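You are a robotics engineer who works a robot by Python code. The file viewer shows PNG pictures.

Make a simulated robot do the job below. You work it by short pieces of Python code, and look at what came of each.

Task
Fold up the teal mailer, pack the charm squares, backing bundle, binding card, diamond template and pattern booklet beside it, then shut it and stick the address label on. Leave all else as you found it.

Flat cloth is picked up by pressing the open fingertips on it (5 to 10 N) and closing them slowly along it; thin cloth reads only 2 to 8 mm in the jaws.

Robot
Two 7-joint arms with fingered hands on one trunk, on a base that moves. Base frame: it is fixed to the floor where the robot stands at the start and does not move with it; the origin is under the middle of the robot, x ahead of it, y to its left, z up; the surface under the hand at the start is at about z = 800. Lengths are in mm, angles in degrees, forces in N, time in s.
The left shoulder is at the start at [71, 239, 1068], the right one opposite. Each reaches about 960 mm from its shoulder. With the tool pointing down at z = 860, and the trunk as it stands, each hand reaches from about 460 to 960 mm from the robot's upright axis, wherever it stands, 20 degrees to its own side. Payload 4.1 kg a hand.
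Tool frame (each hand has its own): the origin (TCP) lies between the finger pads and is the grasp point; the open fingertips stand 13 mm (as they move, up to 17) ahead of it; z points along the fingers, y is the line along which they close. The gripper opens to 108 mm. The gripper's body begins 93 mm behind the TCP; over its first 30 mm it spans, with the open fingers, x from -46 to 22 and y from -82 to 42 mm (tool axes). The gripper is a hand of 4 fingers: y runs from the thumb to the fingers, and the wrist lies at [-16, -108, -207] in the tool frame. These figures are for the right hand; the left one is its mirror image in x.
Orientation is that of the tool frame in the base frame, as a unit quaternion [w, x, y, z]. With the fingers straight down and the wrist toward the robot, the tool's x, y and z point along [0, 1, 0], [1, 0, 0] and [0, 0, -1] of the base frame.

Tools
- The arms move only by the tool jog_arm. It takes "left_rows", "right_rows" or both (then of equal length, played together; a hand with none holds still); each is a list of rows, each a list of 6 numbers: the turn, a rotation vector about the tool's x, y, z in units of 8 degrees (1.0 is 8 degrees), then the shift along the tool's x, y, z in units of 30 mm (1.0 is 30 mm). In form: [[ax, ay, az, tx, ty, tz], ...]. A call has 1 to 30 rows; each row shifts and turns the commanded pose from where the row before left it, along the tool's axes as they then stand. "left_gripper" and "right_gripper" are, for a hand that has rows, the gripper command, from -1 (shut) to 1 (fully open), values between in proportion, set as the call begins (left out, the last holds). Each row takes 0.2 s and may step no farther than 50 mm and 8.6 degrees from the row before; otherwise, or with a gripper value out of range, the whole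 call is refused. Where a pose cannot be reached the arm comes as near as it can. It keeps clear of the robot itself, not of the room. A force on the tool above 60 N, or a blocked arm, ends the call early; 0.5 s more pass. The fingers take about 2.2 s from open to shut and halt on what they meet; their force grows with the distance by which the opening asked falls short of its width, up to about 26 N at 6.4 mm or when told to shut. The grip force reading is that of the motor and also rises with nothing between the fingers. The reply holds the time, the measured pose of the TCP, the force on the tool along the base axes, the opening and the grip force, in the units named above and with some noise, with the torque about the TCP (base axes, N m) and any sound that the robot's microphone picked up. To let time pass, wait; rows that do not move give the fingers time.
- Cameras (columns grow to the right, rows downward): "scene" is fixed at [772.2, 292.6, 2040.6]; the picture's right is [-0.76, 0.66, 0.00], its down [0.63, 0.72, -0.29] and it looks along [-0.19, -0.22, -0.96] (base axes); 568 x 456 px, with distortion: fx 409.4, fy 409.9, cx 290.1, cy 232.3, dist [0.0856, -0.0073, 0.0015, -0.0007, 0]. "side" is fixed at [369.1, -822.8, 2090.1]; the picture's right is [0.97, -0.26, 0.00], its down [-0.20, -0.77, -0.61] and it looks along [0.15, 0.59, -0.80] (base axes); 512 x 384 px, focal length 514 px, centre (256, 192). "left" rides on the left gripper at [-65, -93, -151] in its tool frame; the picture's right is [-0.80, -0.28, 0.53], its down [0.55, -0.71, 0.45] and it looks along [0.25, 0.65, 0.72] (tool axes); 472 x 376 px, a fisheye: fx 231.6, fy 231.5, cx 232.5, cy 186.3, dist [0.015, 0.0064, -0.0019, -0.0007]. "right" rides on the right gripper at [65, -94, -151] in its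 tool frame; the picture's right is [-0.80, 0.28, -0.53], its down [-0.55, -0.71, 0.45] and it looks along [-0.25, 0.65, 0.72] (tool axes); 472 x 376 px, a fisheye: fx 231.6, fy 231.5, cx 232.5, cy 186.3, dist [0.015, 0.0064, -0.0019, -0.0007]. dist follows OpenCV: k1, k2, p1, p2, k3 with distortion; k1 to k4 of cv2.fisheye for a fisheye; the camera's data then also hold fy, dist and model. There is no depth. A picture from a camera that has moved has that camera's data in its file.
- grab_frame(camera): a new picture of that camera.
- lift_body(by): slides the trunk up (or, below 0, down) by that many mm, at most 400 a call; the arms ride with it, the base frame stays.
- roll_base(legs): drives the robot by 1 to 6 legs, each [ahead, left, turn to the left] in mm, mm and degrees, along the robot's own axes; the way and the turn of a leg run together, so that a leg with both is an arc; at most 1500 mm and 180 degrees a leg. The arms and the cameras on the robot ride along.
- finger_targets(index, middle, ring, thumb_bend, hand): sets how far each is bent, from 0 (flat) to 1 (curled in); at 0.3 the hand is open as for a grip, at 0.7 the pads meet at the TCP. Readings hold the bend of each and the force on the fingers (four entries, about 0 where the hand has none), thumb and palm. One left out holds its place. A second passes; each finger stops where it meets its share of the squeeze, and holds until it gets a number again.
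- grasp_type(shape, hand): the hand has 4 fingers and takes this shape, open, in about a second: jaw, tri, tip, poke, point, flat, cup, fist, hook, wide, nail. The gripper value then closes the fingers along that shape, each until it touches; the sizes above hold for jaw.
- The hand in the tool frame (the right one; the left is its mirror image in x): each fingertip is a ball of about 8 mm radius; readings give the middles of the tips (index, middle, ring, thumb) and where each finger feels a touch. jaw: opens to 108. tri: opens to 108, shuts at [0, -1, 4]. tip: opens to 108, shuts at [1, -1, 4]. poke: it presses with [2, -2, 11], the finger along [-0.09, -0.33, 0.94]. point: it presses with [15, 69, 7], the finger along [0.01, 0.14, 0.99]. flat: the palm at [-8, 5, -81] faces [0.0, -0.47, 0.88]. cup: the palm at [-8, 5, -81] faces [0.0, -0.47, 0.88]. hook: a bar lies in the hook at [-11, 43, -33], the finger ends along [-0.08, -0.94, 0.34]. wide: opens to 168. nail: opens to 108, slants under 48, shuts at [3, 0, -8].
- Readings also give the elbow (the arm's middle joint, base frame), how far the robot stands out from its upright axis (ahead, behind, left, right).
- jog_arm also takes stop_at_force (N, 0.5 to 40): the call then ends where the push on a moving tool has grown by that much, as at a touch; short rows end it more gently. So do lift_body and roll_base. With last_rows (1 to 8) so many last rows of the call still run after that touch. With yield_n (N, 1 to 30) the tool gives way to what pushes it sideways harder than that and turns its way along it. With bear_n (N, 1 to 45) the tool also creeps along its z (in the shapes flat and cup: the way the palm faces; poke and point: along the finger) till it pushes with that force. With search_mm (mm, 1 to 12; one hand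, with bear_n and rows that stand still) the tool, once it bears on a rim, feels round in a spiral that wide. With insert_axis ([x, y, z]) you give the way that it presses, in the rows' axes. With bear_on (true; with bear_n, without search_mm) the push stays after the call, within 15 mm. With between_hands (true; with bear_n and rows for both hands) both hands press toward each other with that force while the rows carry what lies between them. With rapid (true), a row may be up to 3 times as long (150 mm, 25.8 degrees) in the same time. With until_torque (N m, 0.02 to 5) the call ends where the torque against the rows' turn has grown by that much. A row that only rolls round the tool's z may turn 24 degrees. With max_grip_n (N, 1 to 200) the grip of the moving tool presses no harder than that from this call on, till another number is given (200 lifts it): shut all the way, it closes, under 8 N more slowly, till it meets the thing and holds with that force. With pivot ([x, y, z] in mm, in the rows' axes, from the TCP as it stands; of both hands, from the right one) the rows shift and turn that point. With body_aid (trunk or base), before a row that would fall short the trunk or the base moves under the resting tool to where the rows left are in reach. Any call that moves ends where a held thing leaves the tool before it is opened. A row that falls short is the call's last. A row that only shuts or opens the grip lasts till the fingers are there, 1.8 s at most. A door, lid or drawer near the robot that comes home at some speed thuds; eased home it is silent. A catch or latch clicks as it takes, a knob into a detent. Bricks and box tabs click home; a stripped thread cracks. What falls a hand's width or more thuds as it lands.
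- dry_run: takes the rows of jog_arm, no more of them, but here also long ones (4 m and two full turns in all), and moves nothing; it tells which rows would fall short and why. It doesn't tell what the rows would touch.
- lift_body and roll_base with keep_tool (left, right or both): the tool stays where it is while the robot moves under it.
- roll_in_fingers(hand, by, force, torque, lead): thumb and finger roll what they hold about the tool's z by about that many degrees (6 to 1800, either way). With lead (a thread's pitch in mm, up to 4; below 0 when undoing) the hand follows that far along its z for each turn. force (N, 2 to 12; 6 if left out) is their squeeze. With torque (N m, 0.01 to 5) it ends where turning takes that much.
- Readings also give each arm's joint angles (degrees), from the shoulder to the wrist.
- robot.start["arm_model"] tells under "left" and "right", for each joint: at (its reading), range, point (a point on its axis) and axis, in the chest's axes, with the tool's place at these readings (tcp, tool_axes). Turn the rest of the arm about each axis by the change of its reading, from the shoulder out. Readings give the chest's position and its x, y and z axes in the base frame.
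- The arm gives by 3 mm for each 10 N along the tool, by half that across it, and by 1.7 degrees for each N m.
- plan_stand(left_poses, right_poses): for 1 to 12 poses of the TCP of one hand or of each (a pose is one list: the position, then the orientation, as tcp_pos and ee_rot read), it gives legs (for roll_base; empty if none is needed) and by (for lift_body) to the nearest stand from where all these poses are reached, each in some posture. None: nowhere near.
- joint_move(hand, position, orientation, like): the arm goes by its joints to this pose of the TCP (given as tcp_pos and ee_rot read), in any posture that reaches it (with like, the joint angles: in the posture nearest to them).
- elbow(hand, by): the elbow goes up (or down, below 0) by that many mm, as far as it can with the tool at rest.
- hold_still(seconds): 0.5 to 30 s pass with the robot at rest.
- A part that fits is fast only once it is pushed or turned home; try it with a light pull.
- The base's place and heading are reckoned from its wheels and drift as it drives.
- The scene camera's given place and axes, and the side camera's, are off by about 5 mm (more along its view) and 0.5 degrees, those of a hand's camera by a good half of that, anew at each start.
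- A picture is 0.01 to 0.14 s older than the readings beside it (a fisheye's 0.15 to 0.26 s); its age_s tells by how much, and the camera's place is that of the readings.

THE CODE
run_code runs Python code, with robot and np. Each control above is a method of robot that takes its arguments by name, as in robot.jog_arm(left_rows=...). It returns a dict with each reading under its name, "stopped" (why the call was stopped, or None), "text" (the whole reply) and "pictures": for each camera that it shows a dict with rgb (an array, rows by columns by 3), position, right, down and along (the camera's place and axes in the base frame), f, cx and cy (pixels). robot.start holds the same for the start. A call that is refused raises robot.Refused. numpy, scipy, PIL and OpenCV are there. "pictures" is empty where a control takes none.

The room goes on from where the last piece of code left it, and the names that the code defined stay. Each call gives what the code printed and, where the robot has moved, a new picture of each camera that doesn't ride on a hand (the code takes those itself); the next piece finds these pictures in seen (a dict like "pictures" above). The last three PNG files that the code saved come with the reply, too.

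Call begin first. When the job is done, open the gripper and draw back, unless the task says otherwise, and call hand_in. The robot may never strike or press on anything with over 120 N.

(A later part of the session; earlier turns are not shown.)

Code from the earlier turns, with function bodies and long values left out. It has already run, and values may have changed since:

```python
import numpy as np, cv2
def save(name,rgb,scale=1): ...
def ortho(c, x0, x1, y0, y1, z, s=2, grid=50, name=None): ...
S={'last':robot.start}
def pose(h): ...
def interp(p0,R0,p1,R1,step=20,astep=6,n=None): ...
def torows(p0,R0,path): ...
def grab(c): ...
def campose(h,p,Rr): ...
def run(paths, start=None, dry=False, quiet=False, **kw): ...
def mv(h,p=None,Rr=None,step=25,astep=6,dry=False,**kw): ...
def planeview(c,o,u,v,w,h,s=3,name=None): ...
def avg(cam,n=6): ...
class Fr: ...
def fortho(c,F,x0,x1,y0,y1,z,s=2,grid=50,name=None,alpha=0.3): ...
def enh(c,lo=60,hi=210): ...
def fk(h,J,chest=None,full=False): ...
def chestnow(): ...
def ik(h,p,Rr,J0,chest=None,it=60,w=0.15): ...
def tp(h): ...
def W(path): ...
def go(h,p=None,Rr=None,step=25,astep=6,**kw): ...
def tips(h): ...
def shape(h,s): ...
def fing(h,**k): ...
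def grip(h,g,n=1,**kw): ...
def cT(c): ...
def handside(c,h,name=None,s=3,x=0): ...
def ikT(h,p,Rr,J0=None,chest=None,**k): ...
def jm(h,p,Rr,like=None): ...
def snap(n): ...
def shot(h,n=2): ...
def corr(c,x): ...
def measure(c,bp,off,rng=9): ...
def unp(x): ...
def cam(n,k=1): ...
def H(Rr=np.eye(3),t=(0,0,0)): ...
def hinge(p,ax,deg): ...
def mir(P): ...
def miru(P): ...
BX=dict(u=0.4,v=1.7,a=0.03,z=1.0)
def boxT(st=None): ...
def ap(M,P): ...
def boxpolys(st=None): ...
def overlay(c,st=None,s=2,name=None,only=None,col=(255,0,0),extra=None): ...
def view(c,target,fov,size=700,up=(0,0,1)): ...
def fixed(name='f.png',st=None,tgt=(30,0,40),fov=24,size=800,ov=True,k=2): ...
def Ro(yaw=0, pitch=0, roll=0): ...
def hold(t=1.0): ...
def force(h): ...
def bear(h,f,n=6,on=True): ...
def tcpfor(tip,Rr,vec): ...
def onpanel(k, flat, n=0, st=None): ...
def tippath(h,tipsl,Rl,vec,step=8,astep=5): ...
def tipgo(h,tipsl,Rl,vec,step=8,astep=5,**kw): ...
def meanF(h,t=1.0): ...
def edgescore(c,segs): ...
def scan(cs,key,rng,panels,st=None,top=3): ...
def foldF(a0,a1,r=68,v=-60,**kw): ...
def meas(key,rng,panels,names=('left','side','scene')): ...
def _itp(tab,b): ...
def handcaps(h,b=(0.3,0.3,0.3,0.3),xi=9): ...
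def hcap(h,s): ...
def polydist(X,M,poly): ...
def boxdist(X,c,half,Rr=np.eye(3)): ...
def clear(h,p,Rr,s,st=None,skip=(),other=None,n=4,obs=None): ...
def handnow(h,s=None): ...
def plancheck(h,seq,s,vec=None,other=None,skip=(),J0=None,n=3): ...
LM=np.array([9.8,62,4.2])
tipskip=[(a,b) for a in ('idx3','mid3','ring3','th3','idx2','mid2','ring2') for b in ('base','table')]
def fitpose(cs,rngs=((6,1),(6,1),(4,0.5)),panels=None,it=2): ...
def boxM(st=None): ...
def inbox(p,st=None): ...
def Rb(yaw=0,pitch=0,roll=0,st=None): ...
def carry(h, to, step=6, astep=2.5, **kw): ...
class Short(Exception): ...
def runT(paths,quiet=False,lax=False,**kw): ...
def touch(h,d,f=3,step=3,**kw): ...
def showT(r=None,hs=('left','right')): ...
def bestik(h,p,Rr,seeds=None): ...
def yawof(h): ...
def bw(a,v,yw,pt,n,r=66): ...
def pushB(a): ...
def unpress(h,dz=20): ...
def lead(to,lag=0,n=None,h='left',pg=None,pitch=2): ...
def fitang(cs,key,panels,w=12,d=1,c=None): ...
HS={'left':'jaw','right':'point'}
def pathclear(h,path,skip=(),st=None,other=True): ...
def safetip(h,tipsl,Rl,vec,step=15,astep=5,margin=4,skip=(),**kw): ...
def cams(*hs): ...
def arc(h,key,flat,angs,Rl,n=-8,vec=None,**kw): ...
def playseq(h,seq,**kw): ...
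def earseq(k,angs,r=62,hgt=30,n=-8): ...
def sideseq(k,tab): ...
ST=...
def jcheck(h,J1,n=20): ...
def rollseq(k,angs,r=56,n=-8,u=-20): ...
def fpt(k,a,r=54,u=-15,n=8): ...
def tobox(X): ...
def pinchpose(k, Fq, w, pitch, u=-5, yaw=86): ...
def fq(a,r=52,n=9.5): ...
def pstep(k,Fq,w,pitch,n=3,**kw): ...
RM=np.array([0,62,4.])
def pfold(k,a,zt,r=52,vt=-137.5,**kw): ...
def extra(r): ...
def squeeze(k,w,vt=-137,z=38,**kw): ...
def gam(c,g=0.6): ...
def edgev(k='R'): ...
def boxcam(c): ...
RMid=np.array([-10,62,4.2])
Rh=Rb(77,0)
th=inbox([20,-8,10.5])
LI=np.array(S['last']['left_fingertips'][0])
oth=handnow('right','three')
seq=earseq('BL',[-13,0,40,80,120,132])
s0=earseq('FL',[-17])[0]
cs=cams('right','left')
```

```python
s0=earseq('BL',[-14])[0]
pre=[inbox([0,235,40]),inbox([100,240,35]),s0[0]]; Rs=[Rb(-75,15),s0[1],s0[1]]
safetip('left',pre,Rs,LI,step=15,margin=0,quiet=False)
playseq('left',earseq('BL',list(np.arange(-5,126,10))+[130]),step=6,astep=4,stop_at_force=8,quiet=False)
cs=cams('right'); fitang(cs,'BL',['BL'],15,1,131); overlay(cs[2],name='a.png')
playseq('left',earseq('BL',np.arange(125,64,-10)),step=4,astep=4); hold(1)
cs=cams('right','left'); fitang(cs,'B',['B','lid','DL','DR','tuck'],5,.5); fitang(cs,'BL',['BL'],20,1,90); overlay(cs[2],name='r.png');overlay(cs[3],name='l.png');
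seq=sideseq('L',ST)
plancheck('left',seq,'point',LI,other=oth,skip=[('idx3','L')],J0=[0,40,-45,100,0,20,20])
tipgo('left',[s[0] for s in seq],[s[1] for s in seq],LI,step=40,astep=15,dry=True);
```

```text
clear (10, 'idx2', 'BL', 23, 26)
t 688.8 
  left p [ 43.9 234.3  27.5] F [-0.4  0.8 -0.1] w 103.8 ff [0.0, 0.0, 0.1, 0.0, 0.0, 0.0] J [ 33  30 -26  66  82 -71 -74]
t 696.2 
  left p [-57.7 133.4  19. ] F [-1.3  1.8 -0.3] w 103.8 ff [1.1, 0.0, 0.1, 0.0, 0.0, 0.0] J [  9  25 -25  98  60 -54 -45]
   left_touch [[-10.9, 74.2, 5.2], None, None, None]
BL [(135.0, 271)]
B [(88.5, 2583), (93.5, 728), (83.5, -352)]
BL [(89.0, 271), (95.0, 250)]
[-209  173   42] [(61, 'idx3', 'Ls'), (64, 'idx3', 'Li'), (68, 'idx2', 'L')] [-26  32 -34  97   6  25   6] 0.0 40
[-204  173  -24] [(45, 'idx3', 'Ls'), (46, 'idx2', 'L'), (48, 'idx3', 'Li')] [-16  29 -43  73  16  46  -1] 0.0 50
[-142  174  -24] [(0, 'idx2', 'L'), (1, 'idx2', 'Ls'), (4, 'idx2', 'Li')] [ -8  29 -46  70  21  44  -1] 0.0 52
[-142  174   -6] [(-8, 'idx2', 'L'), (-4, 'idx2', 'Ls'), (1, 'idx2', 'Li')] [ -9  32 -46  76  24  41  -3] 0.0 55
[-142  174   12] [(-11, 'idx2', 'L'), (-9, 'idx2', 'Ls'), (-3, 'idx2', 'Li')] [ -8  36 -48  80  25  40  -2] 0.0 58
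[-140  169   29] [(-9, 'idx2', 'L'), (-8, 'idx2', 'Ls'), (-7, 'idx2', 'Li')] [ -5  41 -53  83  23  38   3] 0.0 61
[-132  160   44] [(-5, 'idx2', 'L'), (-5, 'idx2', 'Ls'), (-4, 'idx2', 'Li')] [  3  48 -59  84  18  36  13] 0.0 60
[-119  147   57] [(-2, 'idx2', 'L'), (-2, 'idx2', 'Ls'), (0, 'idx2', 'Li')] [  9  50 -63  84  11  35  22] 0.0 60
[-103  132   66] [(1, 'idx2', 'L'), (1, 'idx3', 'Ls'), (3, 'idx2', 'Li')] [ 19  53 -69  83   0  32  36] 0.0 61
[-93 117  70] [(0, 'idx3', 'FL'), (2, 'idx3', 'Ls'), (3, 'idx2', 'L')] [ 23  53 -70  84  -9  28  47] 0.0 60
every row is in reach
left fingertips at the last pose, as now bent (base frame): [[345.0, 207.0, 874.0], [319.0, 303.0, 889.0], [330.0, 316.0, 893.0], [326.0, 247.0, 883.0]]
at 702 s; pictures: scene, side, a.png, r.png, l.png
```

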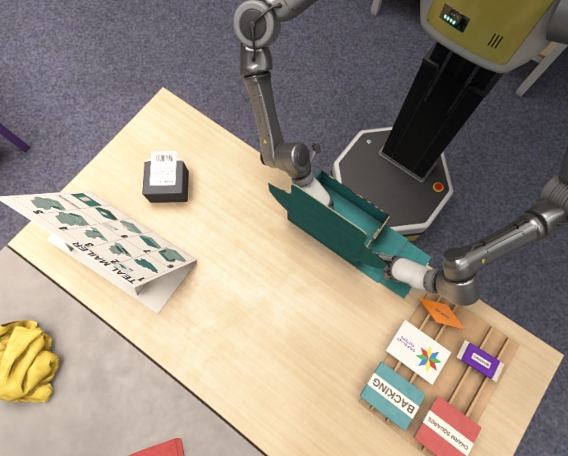

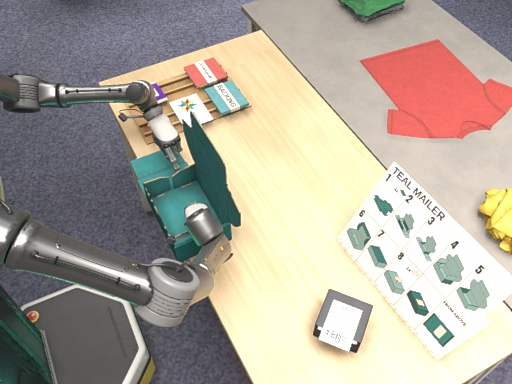

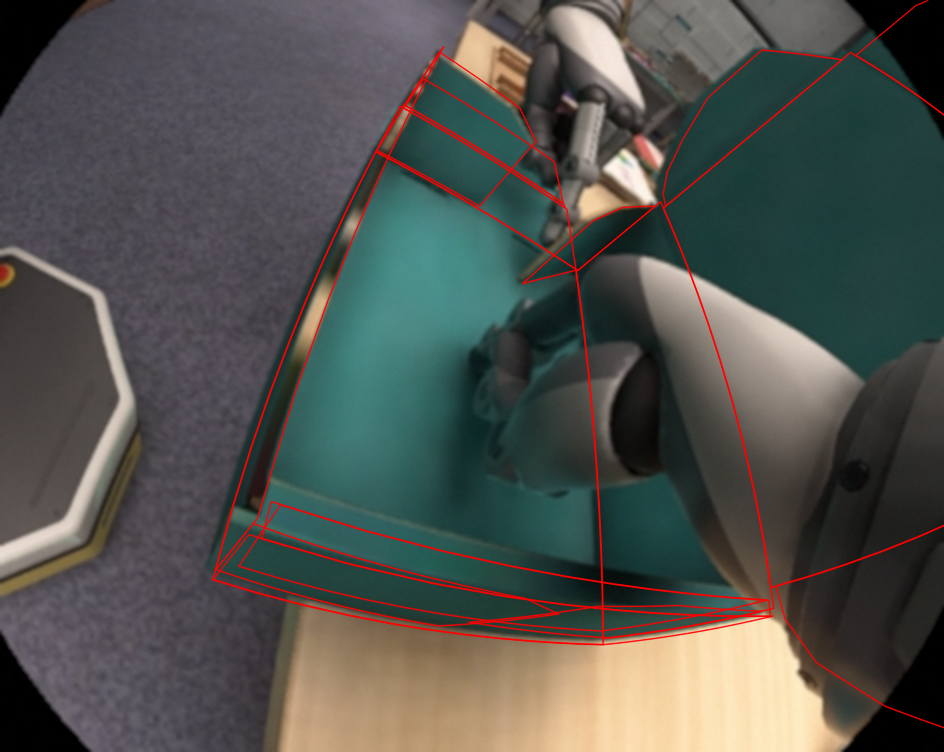

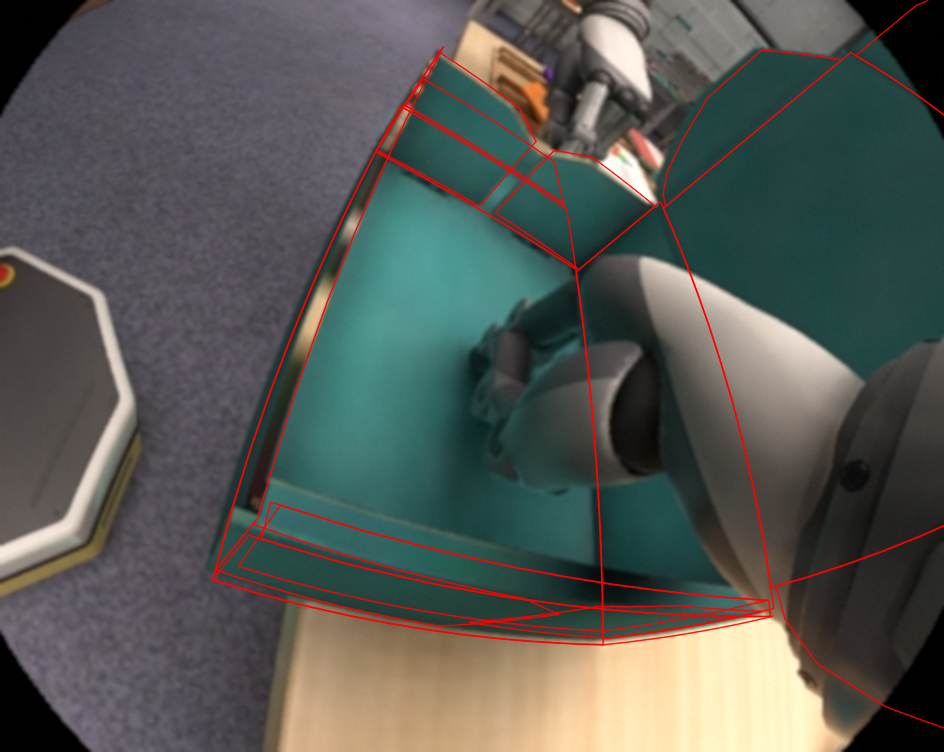

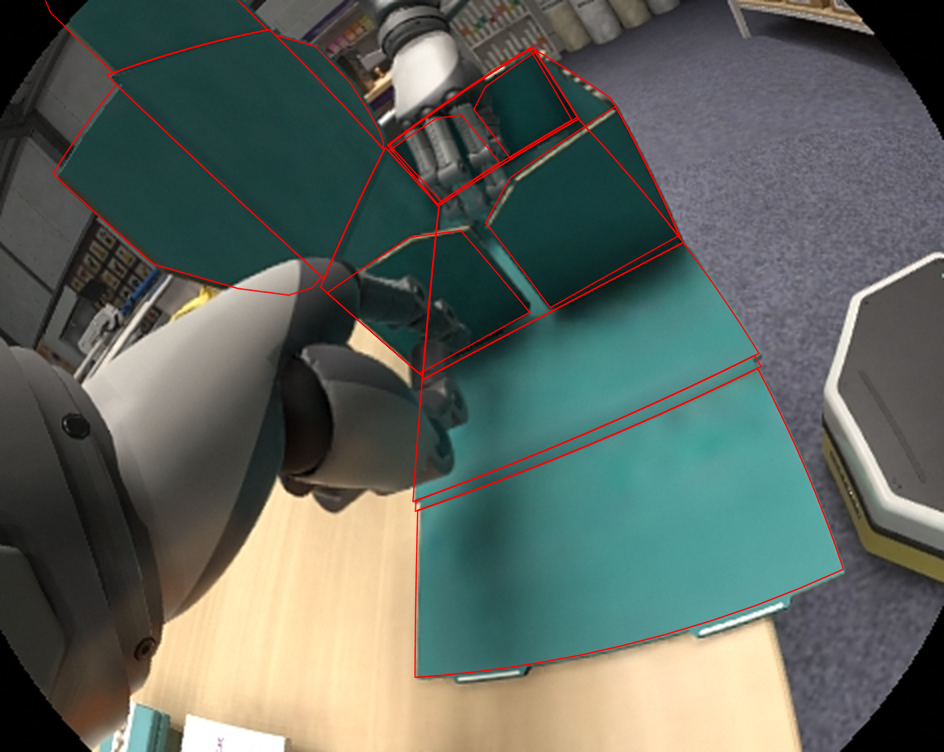

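```python
ST2=[(0,-135,68,40,35,45),(0,-130,68,-30,35,52),(0,-66,68,-30,35,52)]+[(a,u+2,r,n,y,p) for a,u,r,n,y,p in ST[3:]]
seq=sideseq('L',ST2)
safetip('left',[inbox([10,215,50]),inbox([-60,215,55]),seq[0][0]],[Rb(-70,20),Rb(-55,30),seq[0][1]],LI,step=15,quiet=False)
playseq('left',seq[1:3],step=10,stop_at_force=4,quiet=False)
playseq('left',seq[3:8],step=6,astep=3,stop_at_force=12,quiet=False)
cs=cams('right'); fitang(cs,'L',['L','Ls','Li'],15,1,60); overlay(cs[2],name='a.png')
playseq('left',seq[8:],step=5,astep=3,stop_at_force=8,quiet=False,lax=True)
cs=cams('right'); fitang(cs,'L',['L','Ls','Li'],12,1,86); overlay(cs[2],name='r.png'); fixed(tgt=(-70,60,60),fov=20)
```

```text
clear (23, 'th1', 'tray', 6, 23)
t 705.2 
  left p [-240.6  210.9    2.7] F [ 0.3 -0.2  0.2] w 0.1 ff [0.0, 0.0, 0.0, 0.0, 0.0, 0.0] J [ -32   13    0  108  106  -39 -100]
t 711.4 
  left p [-165.9  205.4  -78.3] F [ 0.4  0.1 -0.1] w 0.1 ff [0.1, 0.0, 0.0, 0.0, 0.0, 0.1] J [ -14   10    5   73  127  -52 -126]
t 716.3 
  left p [-130.2  199.9   15.2] F [ 0.6  1.5 -0.9] w 0.1 ff [2.1, 0.0, 0.0, 0.0, 0.0, 0.0] J [ -4  33 -15  92 115 -47 -93]
   left_touch [[-19.7, 74.2, 5.6], None, None, None]
L [(62.0, 830), (45.0, -61)]
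t 718.8 
  left p [-98.  176.7  40.4] F [-1.8  5.4  1.1] w 103.6 ff [5.4, 0.0, 0.1, 0.1, 0.0, 0.1] J [  7  40 -27  98 101 -46 -74]
   left_touch [[-20.4, 70.2, 6.7], None, None, None]
L [(91.0, 816), (88.0, 538)]
at 719 s; pictures: scene, side, a.png, r.png, f.png
```

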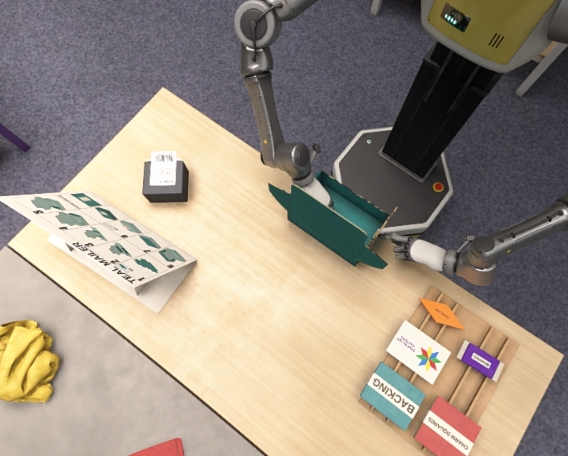

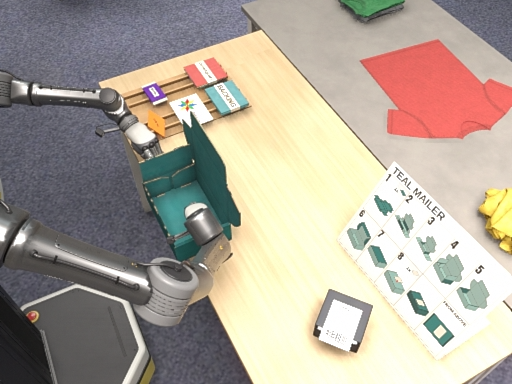

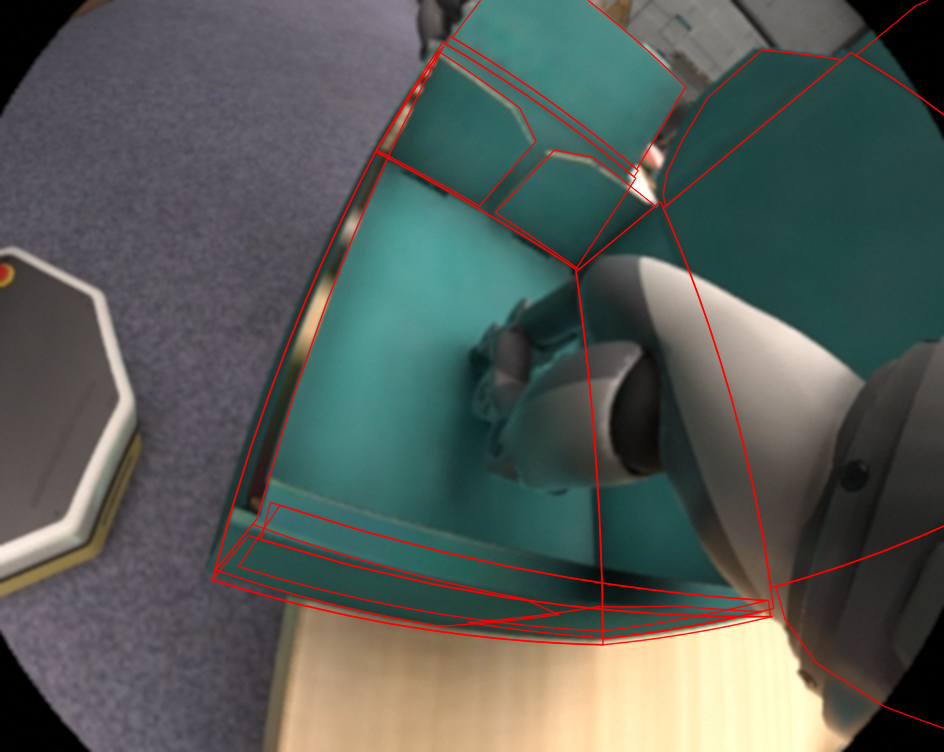

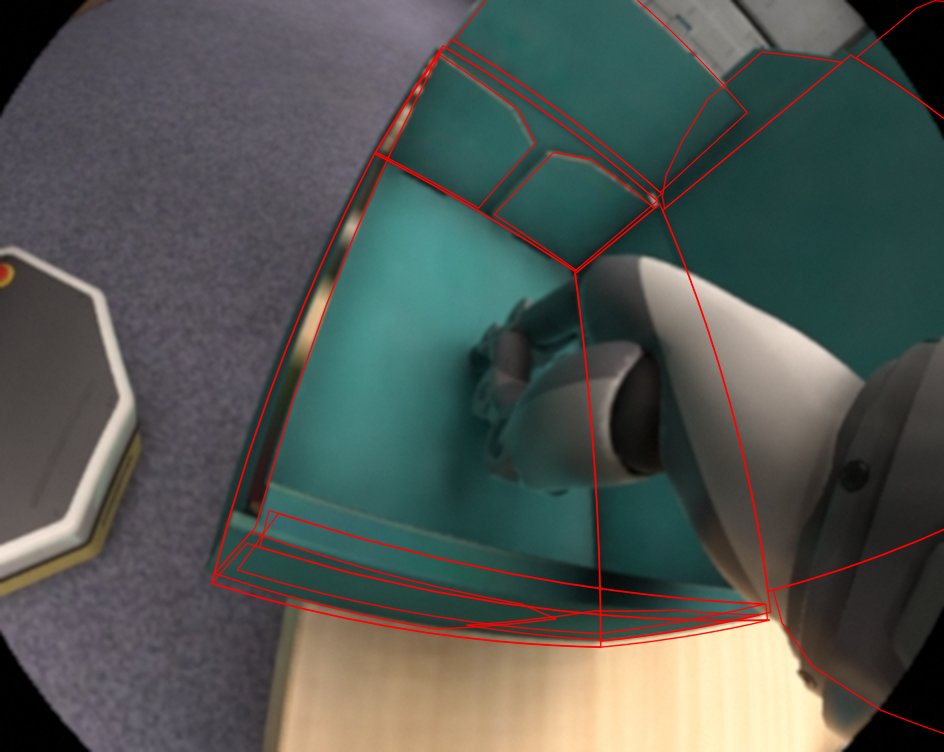

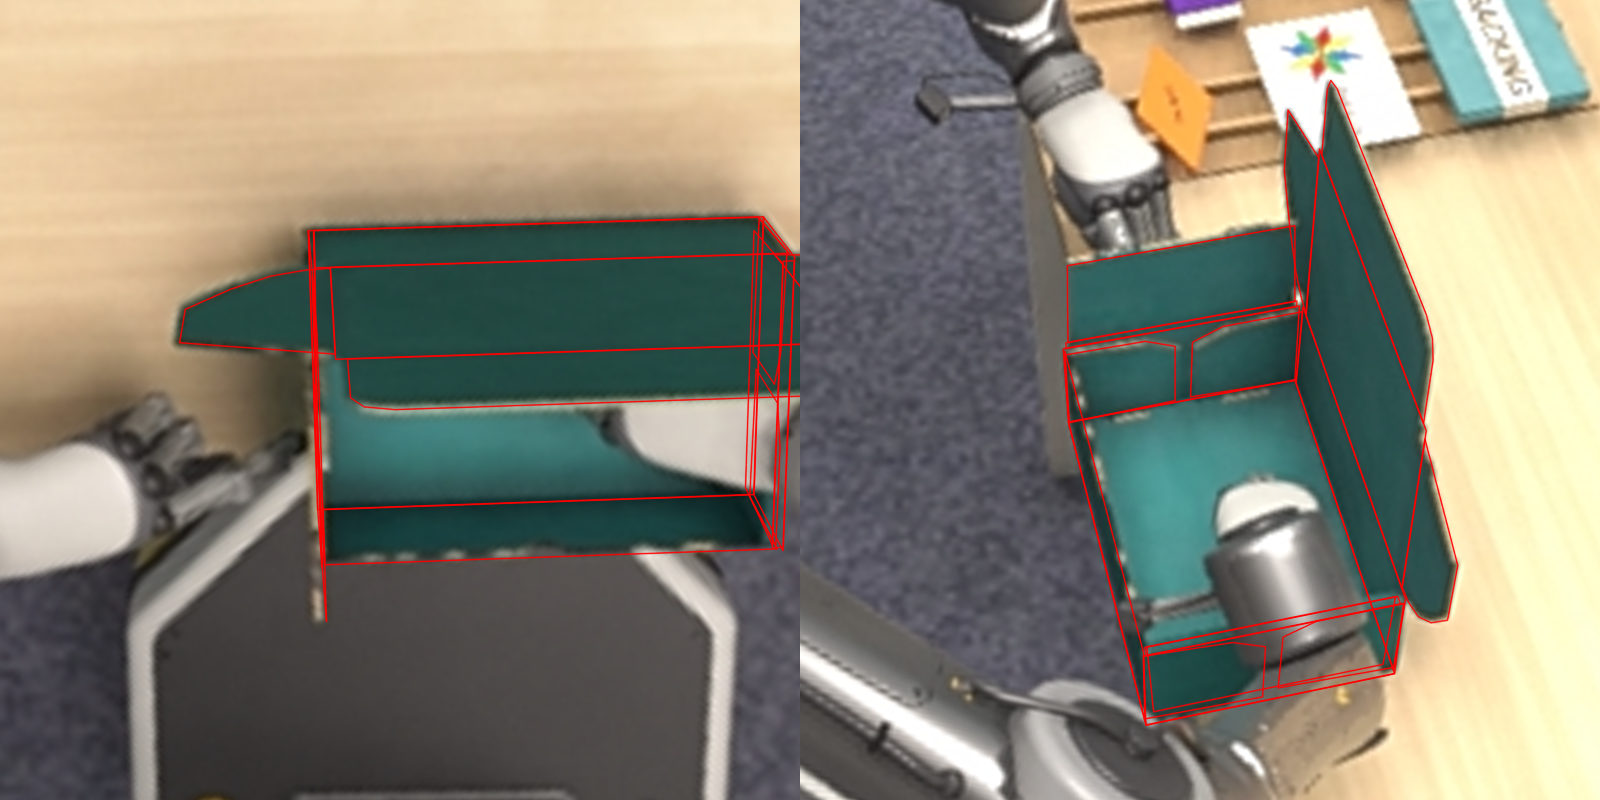

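```python
BX['L']=90; print(S['last']['left_fingertips'][0]); LI=np.array([-14.5,67,0.])
seq=rollseq('L',[0]); t0=tp('left')[0]+tp('left')[1]@LI
tipgo('left',[t0+[0,5,3],seq[0][0]+[0,7,0]],seq[0][1],LI,step=6,quiet=True,stop_at_force=8)
playseq('left',rollseq('L',np.arange(0,91,7.5)),step=6,astep=3,stop_at_force=10,quiet=False)
BX['Ls']=85;BX['Li']=15
Rq=Rb(-82,-16)
print(clear('left',tcpfor(fpt('L',100,50),Rq,LI),Rq,'point',other=handnow('right','three'),skip=[('idx3','Li')]))
tipgo('left',[fpt('L',100,50)],Rq,LI,step=3,astep=2.5,stop_at_force=10)
cs=cams('right'); overlay(cs[2],name='a.png');
p0,R0=tp('left'); go('left',p0+[0,-2,3],R0,quiet=True)
r=shape('left','jaw'); r=hold(1.0); showT(r,('left',)); HS['left']='jaw'
print(tobox(tips('left')).round(1))
cs=cams('right','left'); overlay(cs[2],name='r.png'); overlay(cs[3],name='l.png');
```

```text
[-14.4, 65.2, 1.2]
t 727.9 
  left p [-96.5 114.   91.9] F [-1.1  0.6  2.9] w 0.0 ff [2.0, 0.0, 0.0, 0.0, 0.0, 0.0] J [ 20  40 -44 114  58 -57 -23]
   left_touch [[-14.9, 67.4, 7.5], None, None, None]
[(10, 'idx2', 'Li'), (26, 'th2', 'Ls'), (28, 'th2', 'L'), (37, 'th2', 'FL')]
t 730.2 
  left p [-82.5 115.5 103.6] F [1.  0.4 2.4] w 0.0 ff [1.7, 0.0, 0.0, 0.1, 0.0, 0.0] J [ 34  37 -53 111  55 -76 -17]
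   left_touch [[-12.6, 71.7, 6.0], None, None, None]
t 732.7 
  left p [-80.6 114.4 105.1] F [ 0.7 -0.9  1.6] w 105.4 ff [0.2, 1.7, 0.1, 0.0, 0.0, 0.0] J [ 34  37 -53 111  55 -77 -16]
   left_touch [None, [15.6, 67.2, 12.2], None, None]
[[ -6.8  76.8  84.6]
 [ 11.7  76.8  84. ]
 [ 27.   80.4  87.7]
 [ -8.9 194.8 120.1]]
at 733 s; pictures: scene, side, a.png, r.png, l.png
```

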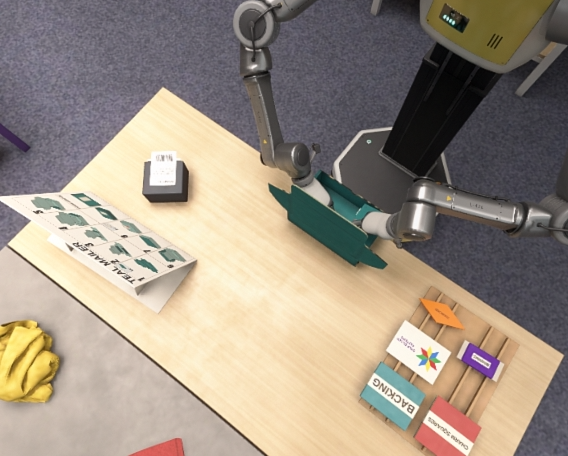

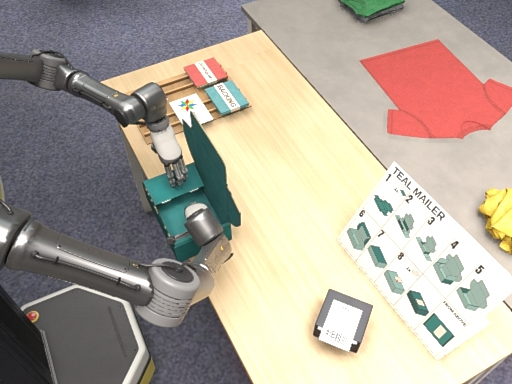

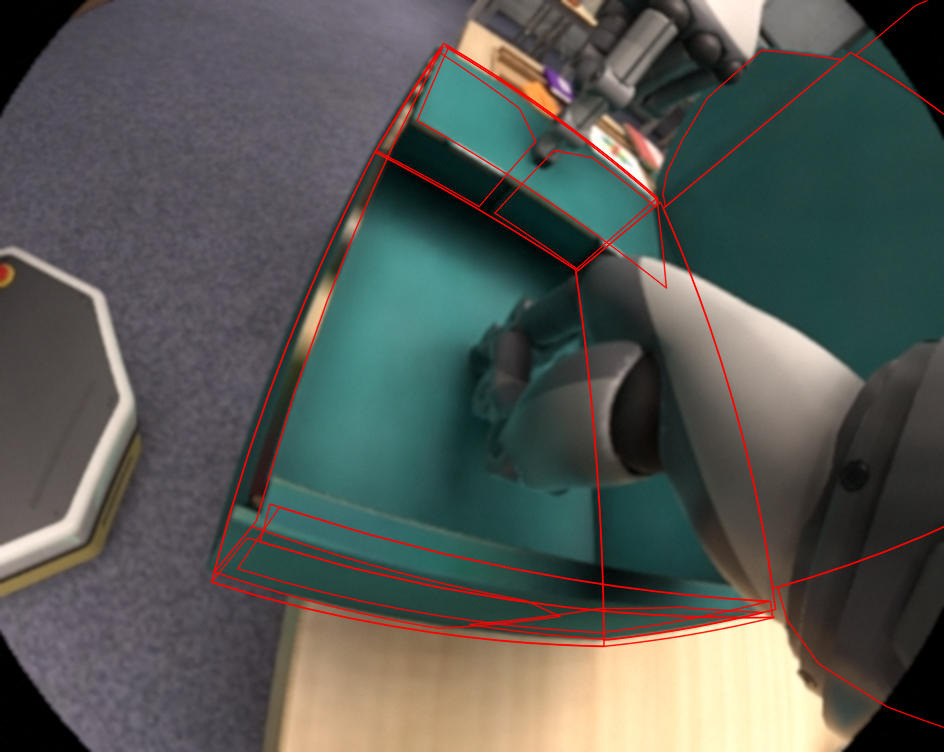

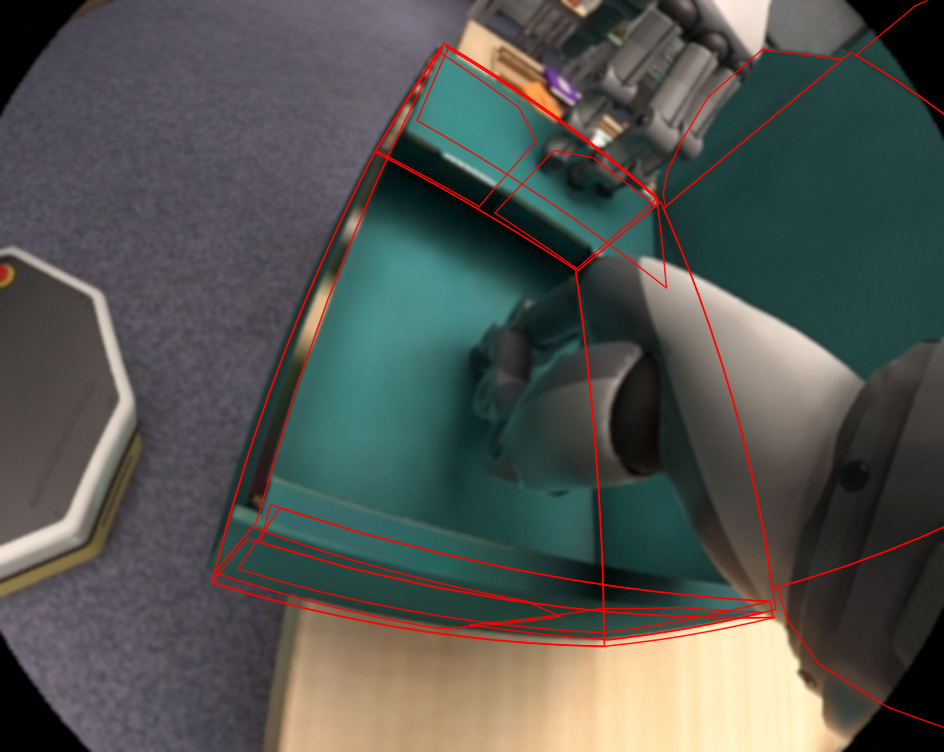

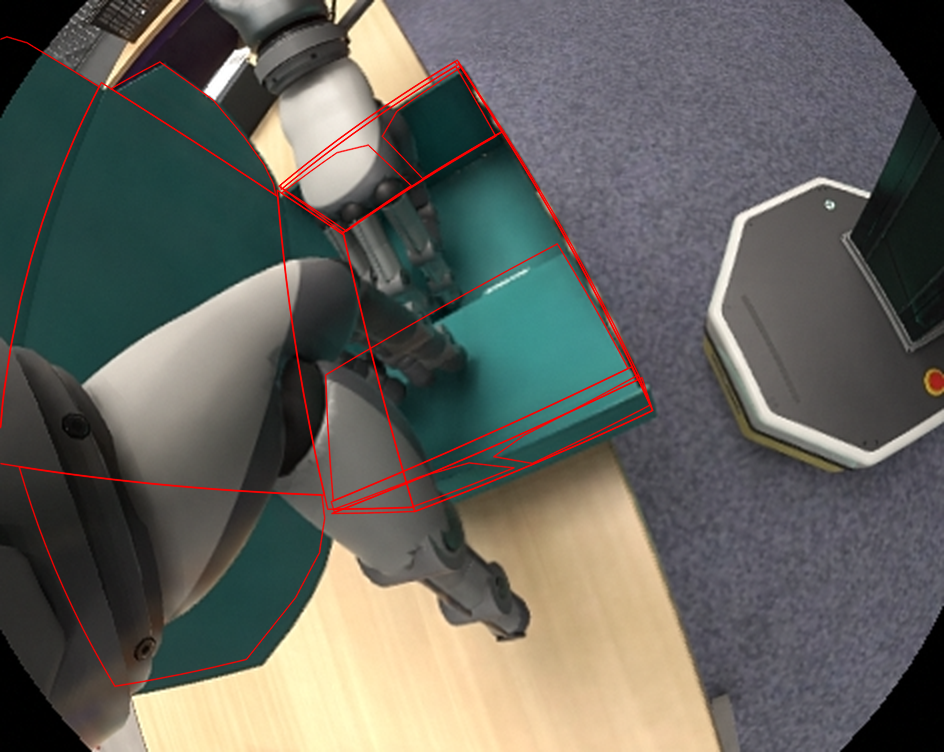

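```python
Fq=fq(106,50); p,Rr=pinchpose('L',Fq,108,22)
print(clear('left',p,Rr,'jaw',other=handnow('right','three'),skip=[('idx3','Li'),('mid3','Li'),('ring3','Li')]))
tipgo('left',[p+Rr@RM],Rr,RM,step=3,astep=3,stop_at_force=10,quiet=True)
for w in (94,80,68): pstep('L',Fq,w,22)
for a,zt,r_ in ((108,52,52),(120,46,54),(132,40,57),(144,33,61),(153,26,64)):
    r=pfold('L',a,zt,r=r_,vt=-138); r2=hold(0.6); print('   ',r2['left_gripper_width'],r2['left_finger forces'],extra(r),extra(r2))
cs=cams('right','left'); st={'Ls':90,'Li':65}; overlay(cs[2],st,name='r.png'); overlay(cs[3],st,name='l.png');
```

```text
[(2, 'idx2', 'Li'), (24, 'idx1', 'Ls'), (28, 'idx1', 'L'), (29, 'th3', 'table')]
w 94.3 F [-1.  -1.   1.4] ff [1.0, 0.2, 0.0, 0.0, 0.0, 0.0] mid [ 6.1 68.2 81.4] th [ -5.9 165.2  43. ] J [ 20  38 -38  99  91 -51 -61] [] None
w 78.9 F [0.7 0.7 2. ] ff [0.6, 0.8, 0.0, 0.0, 0.0, 0.0] mid [ 4.  70.8 81.3] th [ -7.3 159.7  46.4] J [ 20  38 -39 100  90 -51 -60] [] None
w 66.7 F [ 0.  -0.3  0.9] ff [0.1, 1.1, 0.0, 0.0, 0.1, 0.0] mid [ 4.8 72.4 82. ] th [ -6.3 150.2  51.4] J [ 21  38 -39 100  90 -51 -59] [] None
a 108 w 58.0 pitch 21.4 want [-69.1  79. ] | w 52.9 F [0.4 2.9 0.7] ff [0.9, 0.2, 0.1, 0.0, 4.0, 0.0] mid [ 4.6 72.6 80.6] th [ -6.9 138.2  54.7] J [ 21  37 -40 100  88 -51 -57] [] None
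    54.2 [0.2, 0.5, 0.1, 0.0, 1.8, 0.0] {} {}
a 120 w 55.3 pitch 17.3 want [-70.   67.2] | w 56.1 F [0.7 0.6 1.4] ff [0.2, 0.7, 0.2, 0.0, 1.0, 0.1] mid [ 5.7 70.2 67.6] th [ -5.9 139.7  46.5] J [ 22  37 -42 100  82 -51 -53] [] None
    56.1 [0.2, 0.5, 0.4, 0.0, 1.0, 0.0] {} {}
a 132 w 50.9 pitch 12.9 want [-72.8  54.9] | w 49.2 F [1.  2.7 4.1] ff [1.3, 0.1, 0.8, 0.0, 2.7, 0.1] mid [ 5.6 73.8 55.9] th [ -5.8 138.4  42.5] J [ 24  37 -45 101  77 -52 -48] [] None
    51.7 [0.1, 0.1, 1.8, 0.0, 0.8, 0.0] {} {}
a 144 w 44.7 pitch 8.7 want [-78.   42.2] | w 40.9 F [0.3 3.4 4.5] ff [1.7, 0.5, 0.2, 0.1, 5.3, 0.0] mid [ 5.2 83.3 44.2] th [ -6.6 137.9  35.6] J [ 25  36 -47 100  72 -53 -44] [] None
    42.6 [0.9, 0.5, 0.4, 0.0, 1.3, 0.1] {} {}
a 153 w 38.5 pitch 7.7 want [-84.   33.3] | w 38.3 F [0.7 2.2 2.4] ff [0.1, 0.1, 1.1, 0.1, 3.0, 0.0] mid [ 0.8 86.5 35.2] th [ -8.8 138.8  28.7] J [ 25  36 -48  99  71 -54 -44] [] None
    39.2 [0.7, 0.2, 0.6, 0.1, 3.2, 0.0] {} {}
at 749 s; pictures: scene, side, r.png, l.png
```

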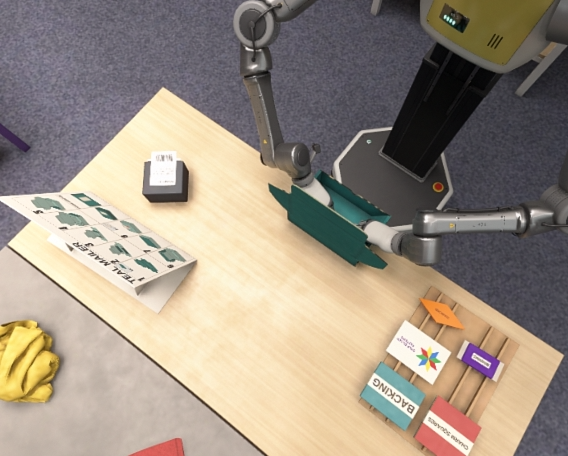

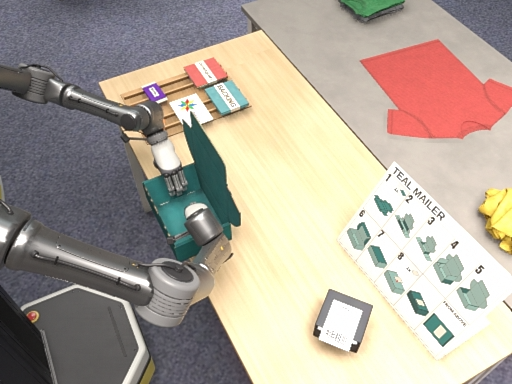

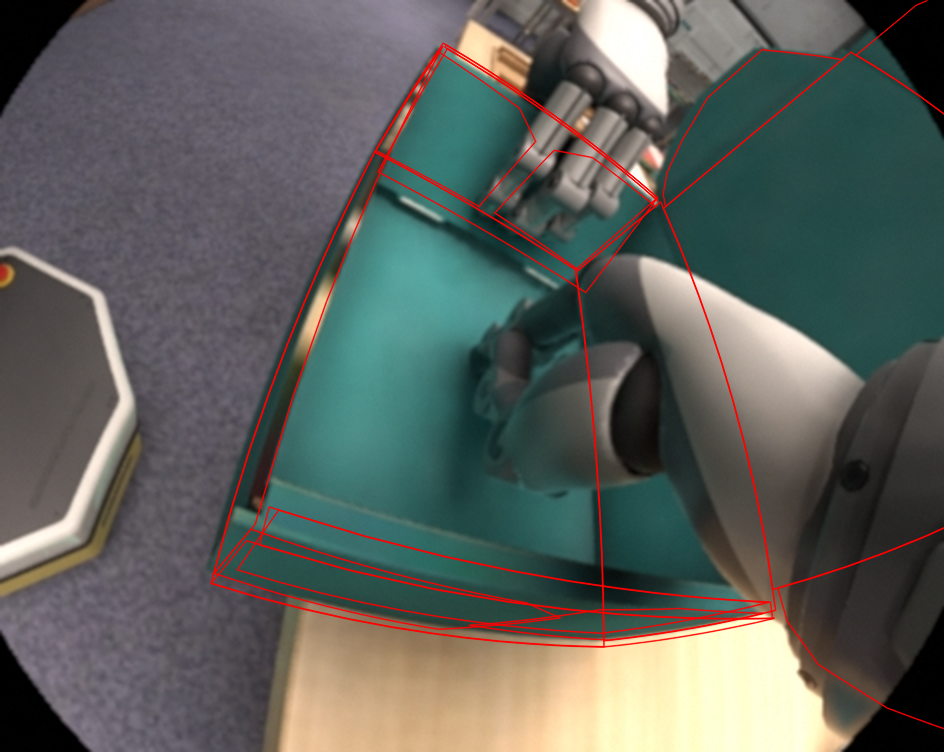

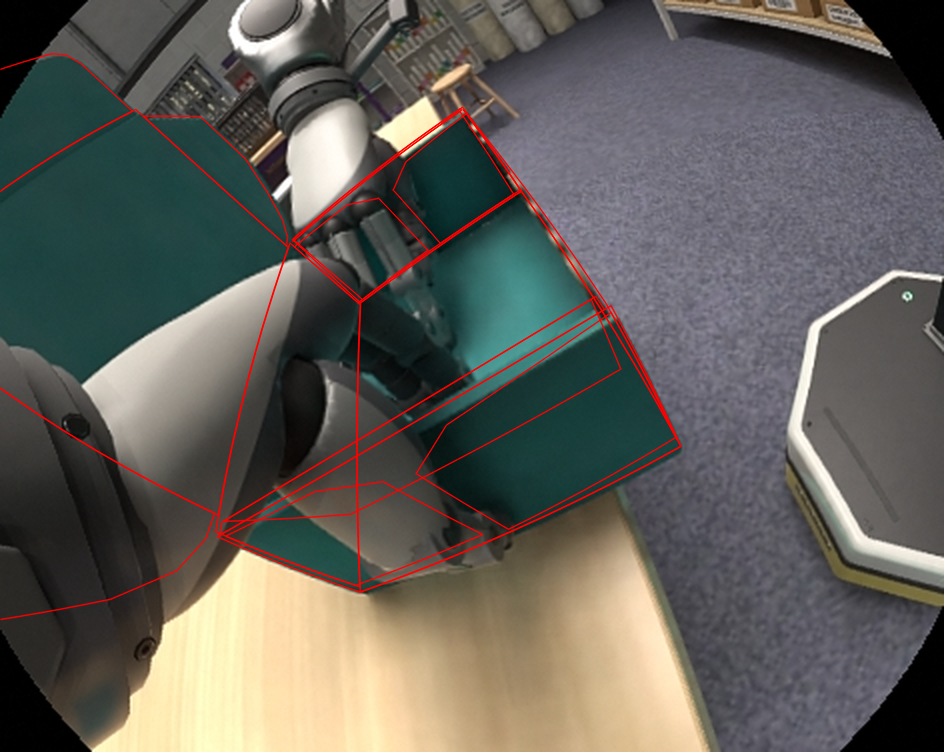

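```python
r=pfold('L',160,22,r=66,vt=-138); hold(0.6)
for w,z in ((30,21),(23,20),(16,20)): squeeze('L',w,vt=-138,z=z)
cr=cam('right',3); o1=ortho(boxcam(gam(cr)),-90,90,50,150,3.5,s=5,grid=10)
overlay(cr,{'Ls':90,'Li':90},name='r.png'); save('a.png',o1)
```

```text
a 160 w 32.3 pitch 6.2 want [-90.   27.2] | w 31.6 F [-2.4  3.3  2.6] ff [0.5, 0.3, 0.5, 0.0, 4.2, 0.1] mid [ 4.2 93.4 26.6] th [ -6.4 139.   22.9] J [ 25  35 -48  99  70 -54 -44] [] None
w 29.4 F [-2.7  3.4  1.9] ff [2.1, 0.7, 1.4, 0.0, 7.3, 0.0] mid [ 6.8 94.7 23. ] th [ -5.4 138.4  22.7] J [ 27  34 -51  99  64 -57 -37] [] None
    30.4 [0.0, 0.1, 1.3, 0.1, 2.0, 0.1] [-1.2  0.1  1.8] {} {}
w 26.2 F [1.4 2.5 2.4] ff [4.5, 1.5, 1.9, 0.0, 10.0, 0.0] mid [ 5.2 99.4 19.6] th [ -4.7 137.3  20.2] J [ 27  35 -51  99  64 -57 -38] [] None
    24.0 [6.3, 3.5, 1.7, 0.0, 13.1, 0.1] [1.1 2.4 4.3] {} {}
w 20.2 F [ 5.6 -1.7  2.2] ff [8.7, 4.5, 3.4, 0.0, 15.1, 0.0] mid [  5.5 104.   22. ] th [ -7.  137.1  22.8] J [ 27  35 -51  99  64 -57 -38] [] None
    21.1 [8.5, 3.4, 3.6, 0.1, 13.8, 0.0] [ 6.2 -0.3  1.7] {} {}
at 758 s; pictures: scene, side, r.png, a.png
```

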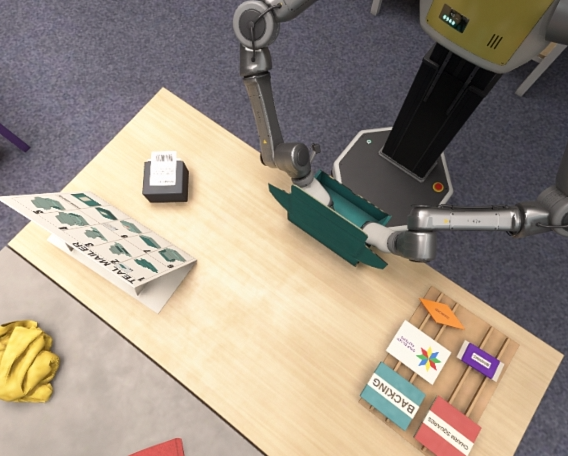

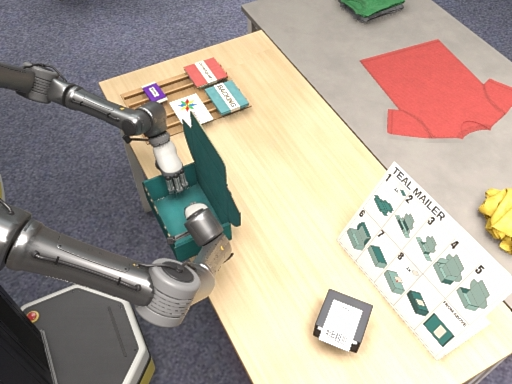

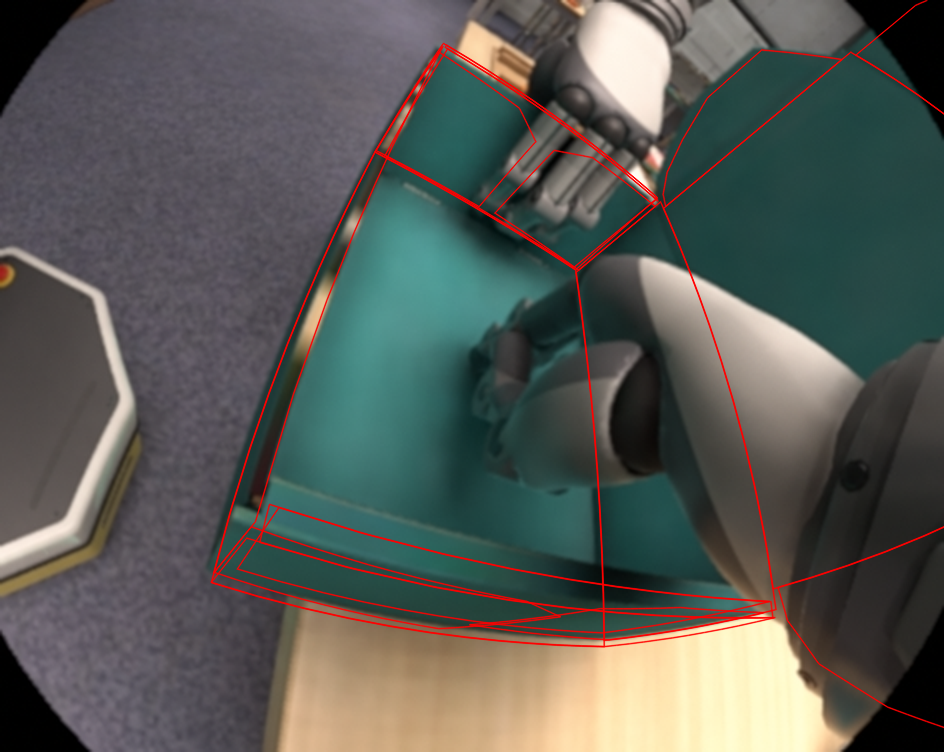

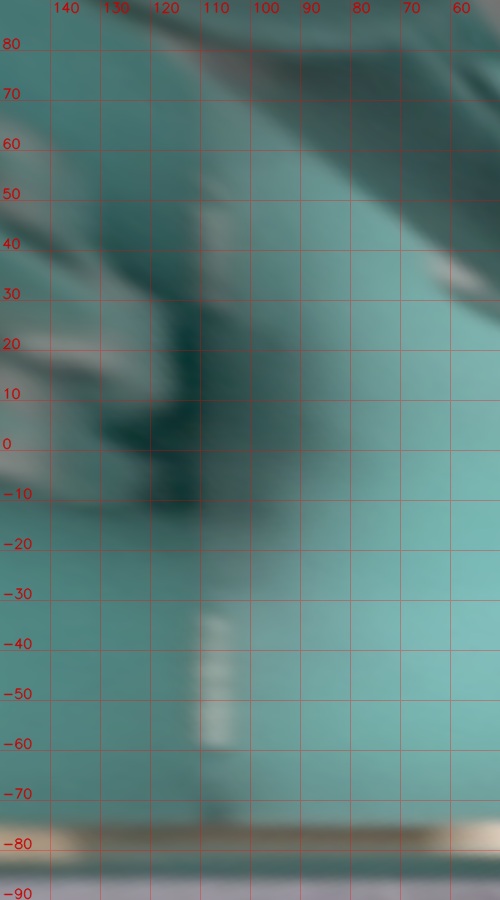

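```python
import inspect
showT()
print(BX)
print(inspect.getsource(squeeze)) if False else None
import glob
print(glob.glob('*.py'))
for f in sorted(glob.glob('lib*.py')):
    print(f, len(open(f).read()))
```

```text
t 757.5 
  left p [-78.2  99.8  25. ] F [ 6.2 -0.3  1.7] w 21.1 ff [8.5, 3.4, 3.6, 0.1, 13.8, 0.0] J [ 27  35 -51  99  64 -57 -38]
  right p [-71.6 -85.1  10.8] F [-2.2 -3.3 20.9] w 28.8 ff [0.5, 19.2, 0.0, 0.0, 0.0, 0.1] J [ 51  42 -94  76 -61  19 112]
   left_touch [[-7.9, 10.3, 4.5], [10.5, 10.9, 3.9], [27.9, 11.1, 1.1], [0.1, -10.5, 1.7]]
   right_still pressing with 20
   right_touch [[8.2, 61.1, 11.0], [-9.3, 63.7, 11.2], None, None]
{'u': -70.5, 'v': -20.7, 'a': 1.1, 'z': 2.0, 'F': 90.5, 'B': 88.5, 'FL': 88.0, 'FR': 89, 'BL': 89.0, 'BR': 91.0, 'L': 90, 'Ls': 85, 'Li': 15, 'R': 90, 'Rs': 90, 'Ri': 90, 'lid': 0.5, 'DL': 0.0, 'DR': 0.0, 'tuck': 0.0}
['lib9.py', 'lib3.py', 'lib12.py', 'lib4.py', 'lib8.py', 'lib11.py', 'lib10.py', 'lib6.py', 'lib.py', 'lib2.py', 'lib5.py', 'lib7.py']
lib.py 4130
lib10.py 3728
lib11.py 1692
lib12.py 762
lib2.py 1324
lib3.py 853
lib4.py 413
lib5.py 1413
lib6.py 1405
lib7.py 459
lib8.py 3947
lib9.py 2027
at 758 s; pictures: none, as the robot has not moved
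```

```python
c=cam('left'); save('a.png',overlay(gam(c),only=[]))
fixed('b.png',tgt=(-70,-20,40),fov=24,ov=False)
print(tobox(tips('left')).round(1))
```

```text
[[-13.5 104.7  22. ]
 [  5.5 104.   22. ]
 [ 22.5 105.   25.3]
 [ -7.  137.1  22.8]]
at 758 s; pictures: a.png, b.png
```

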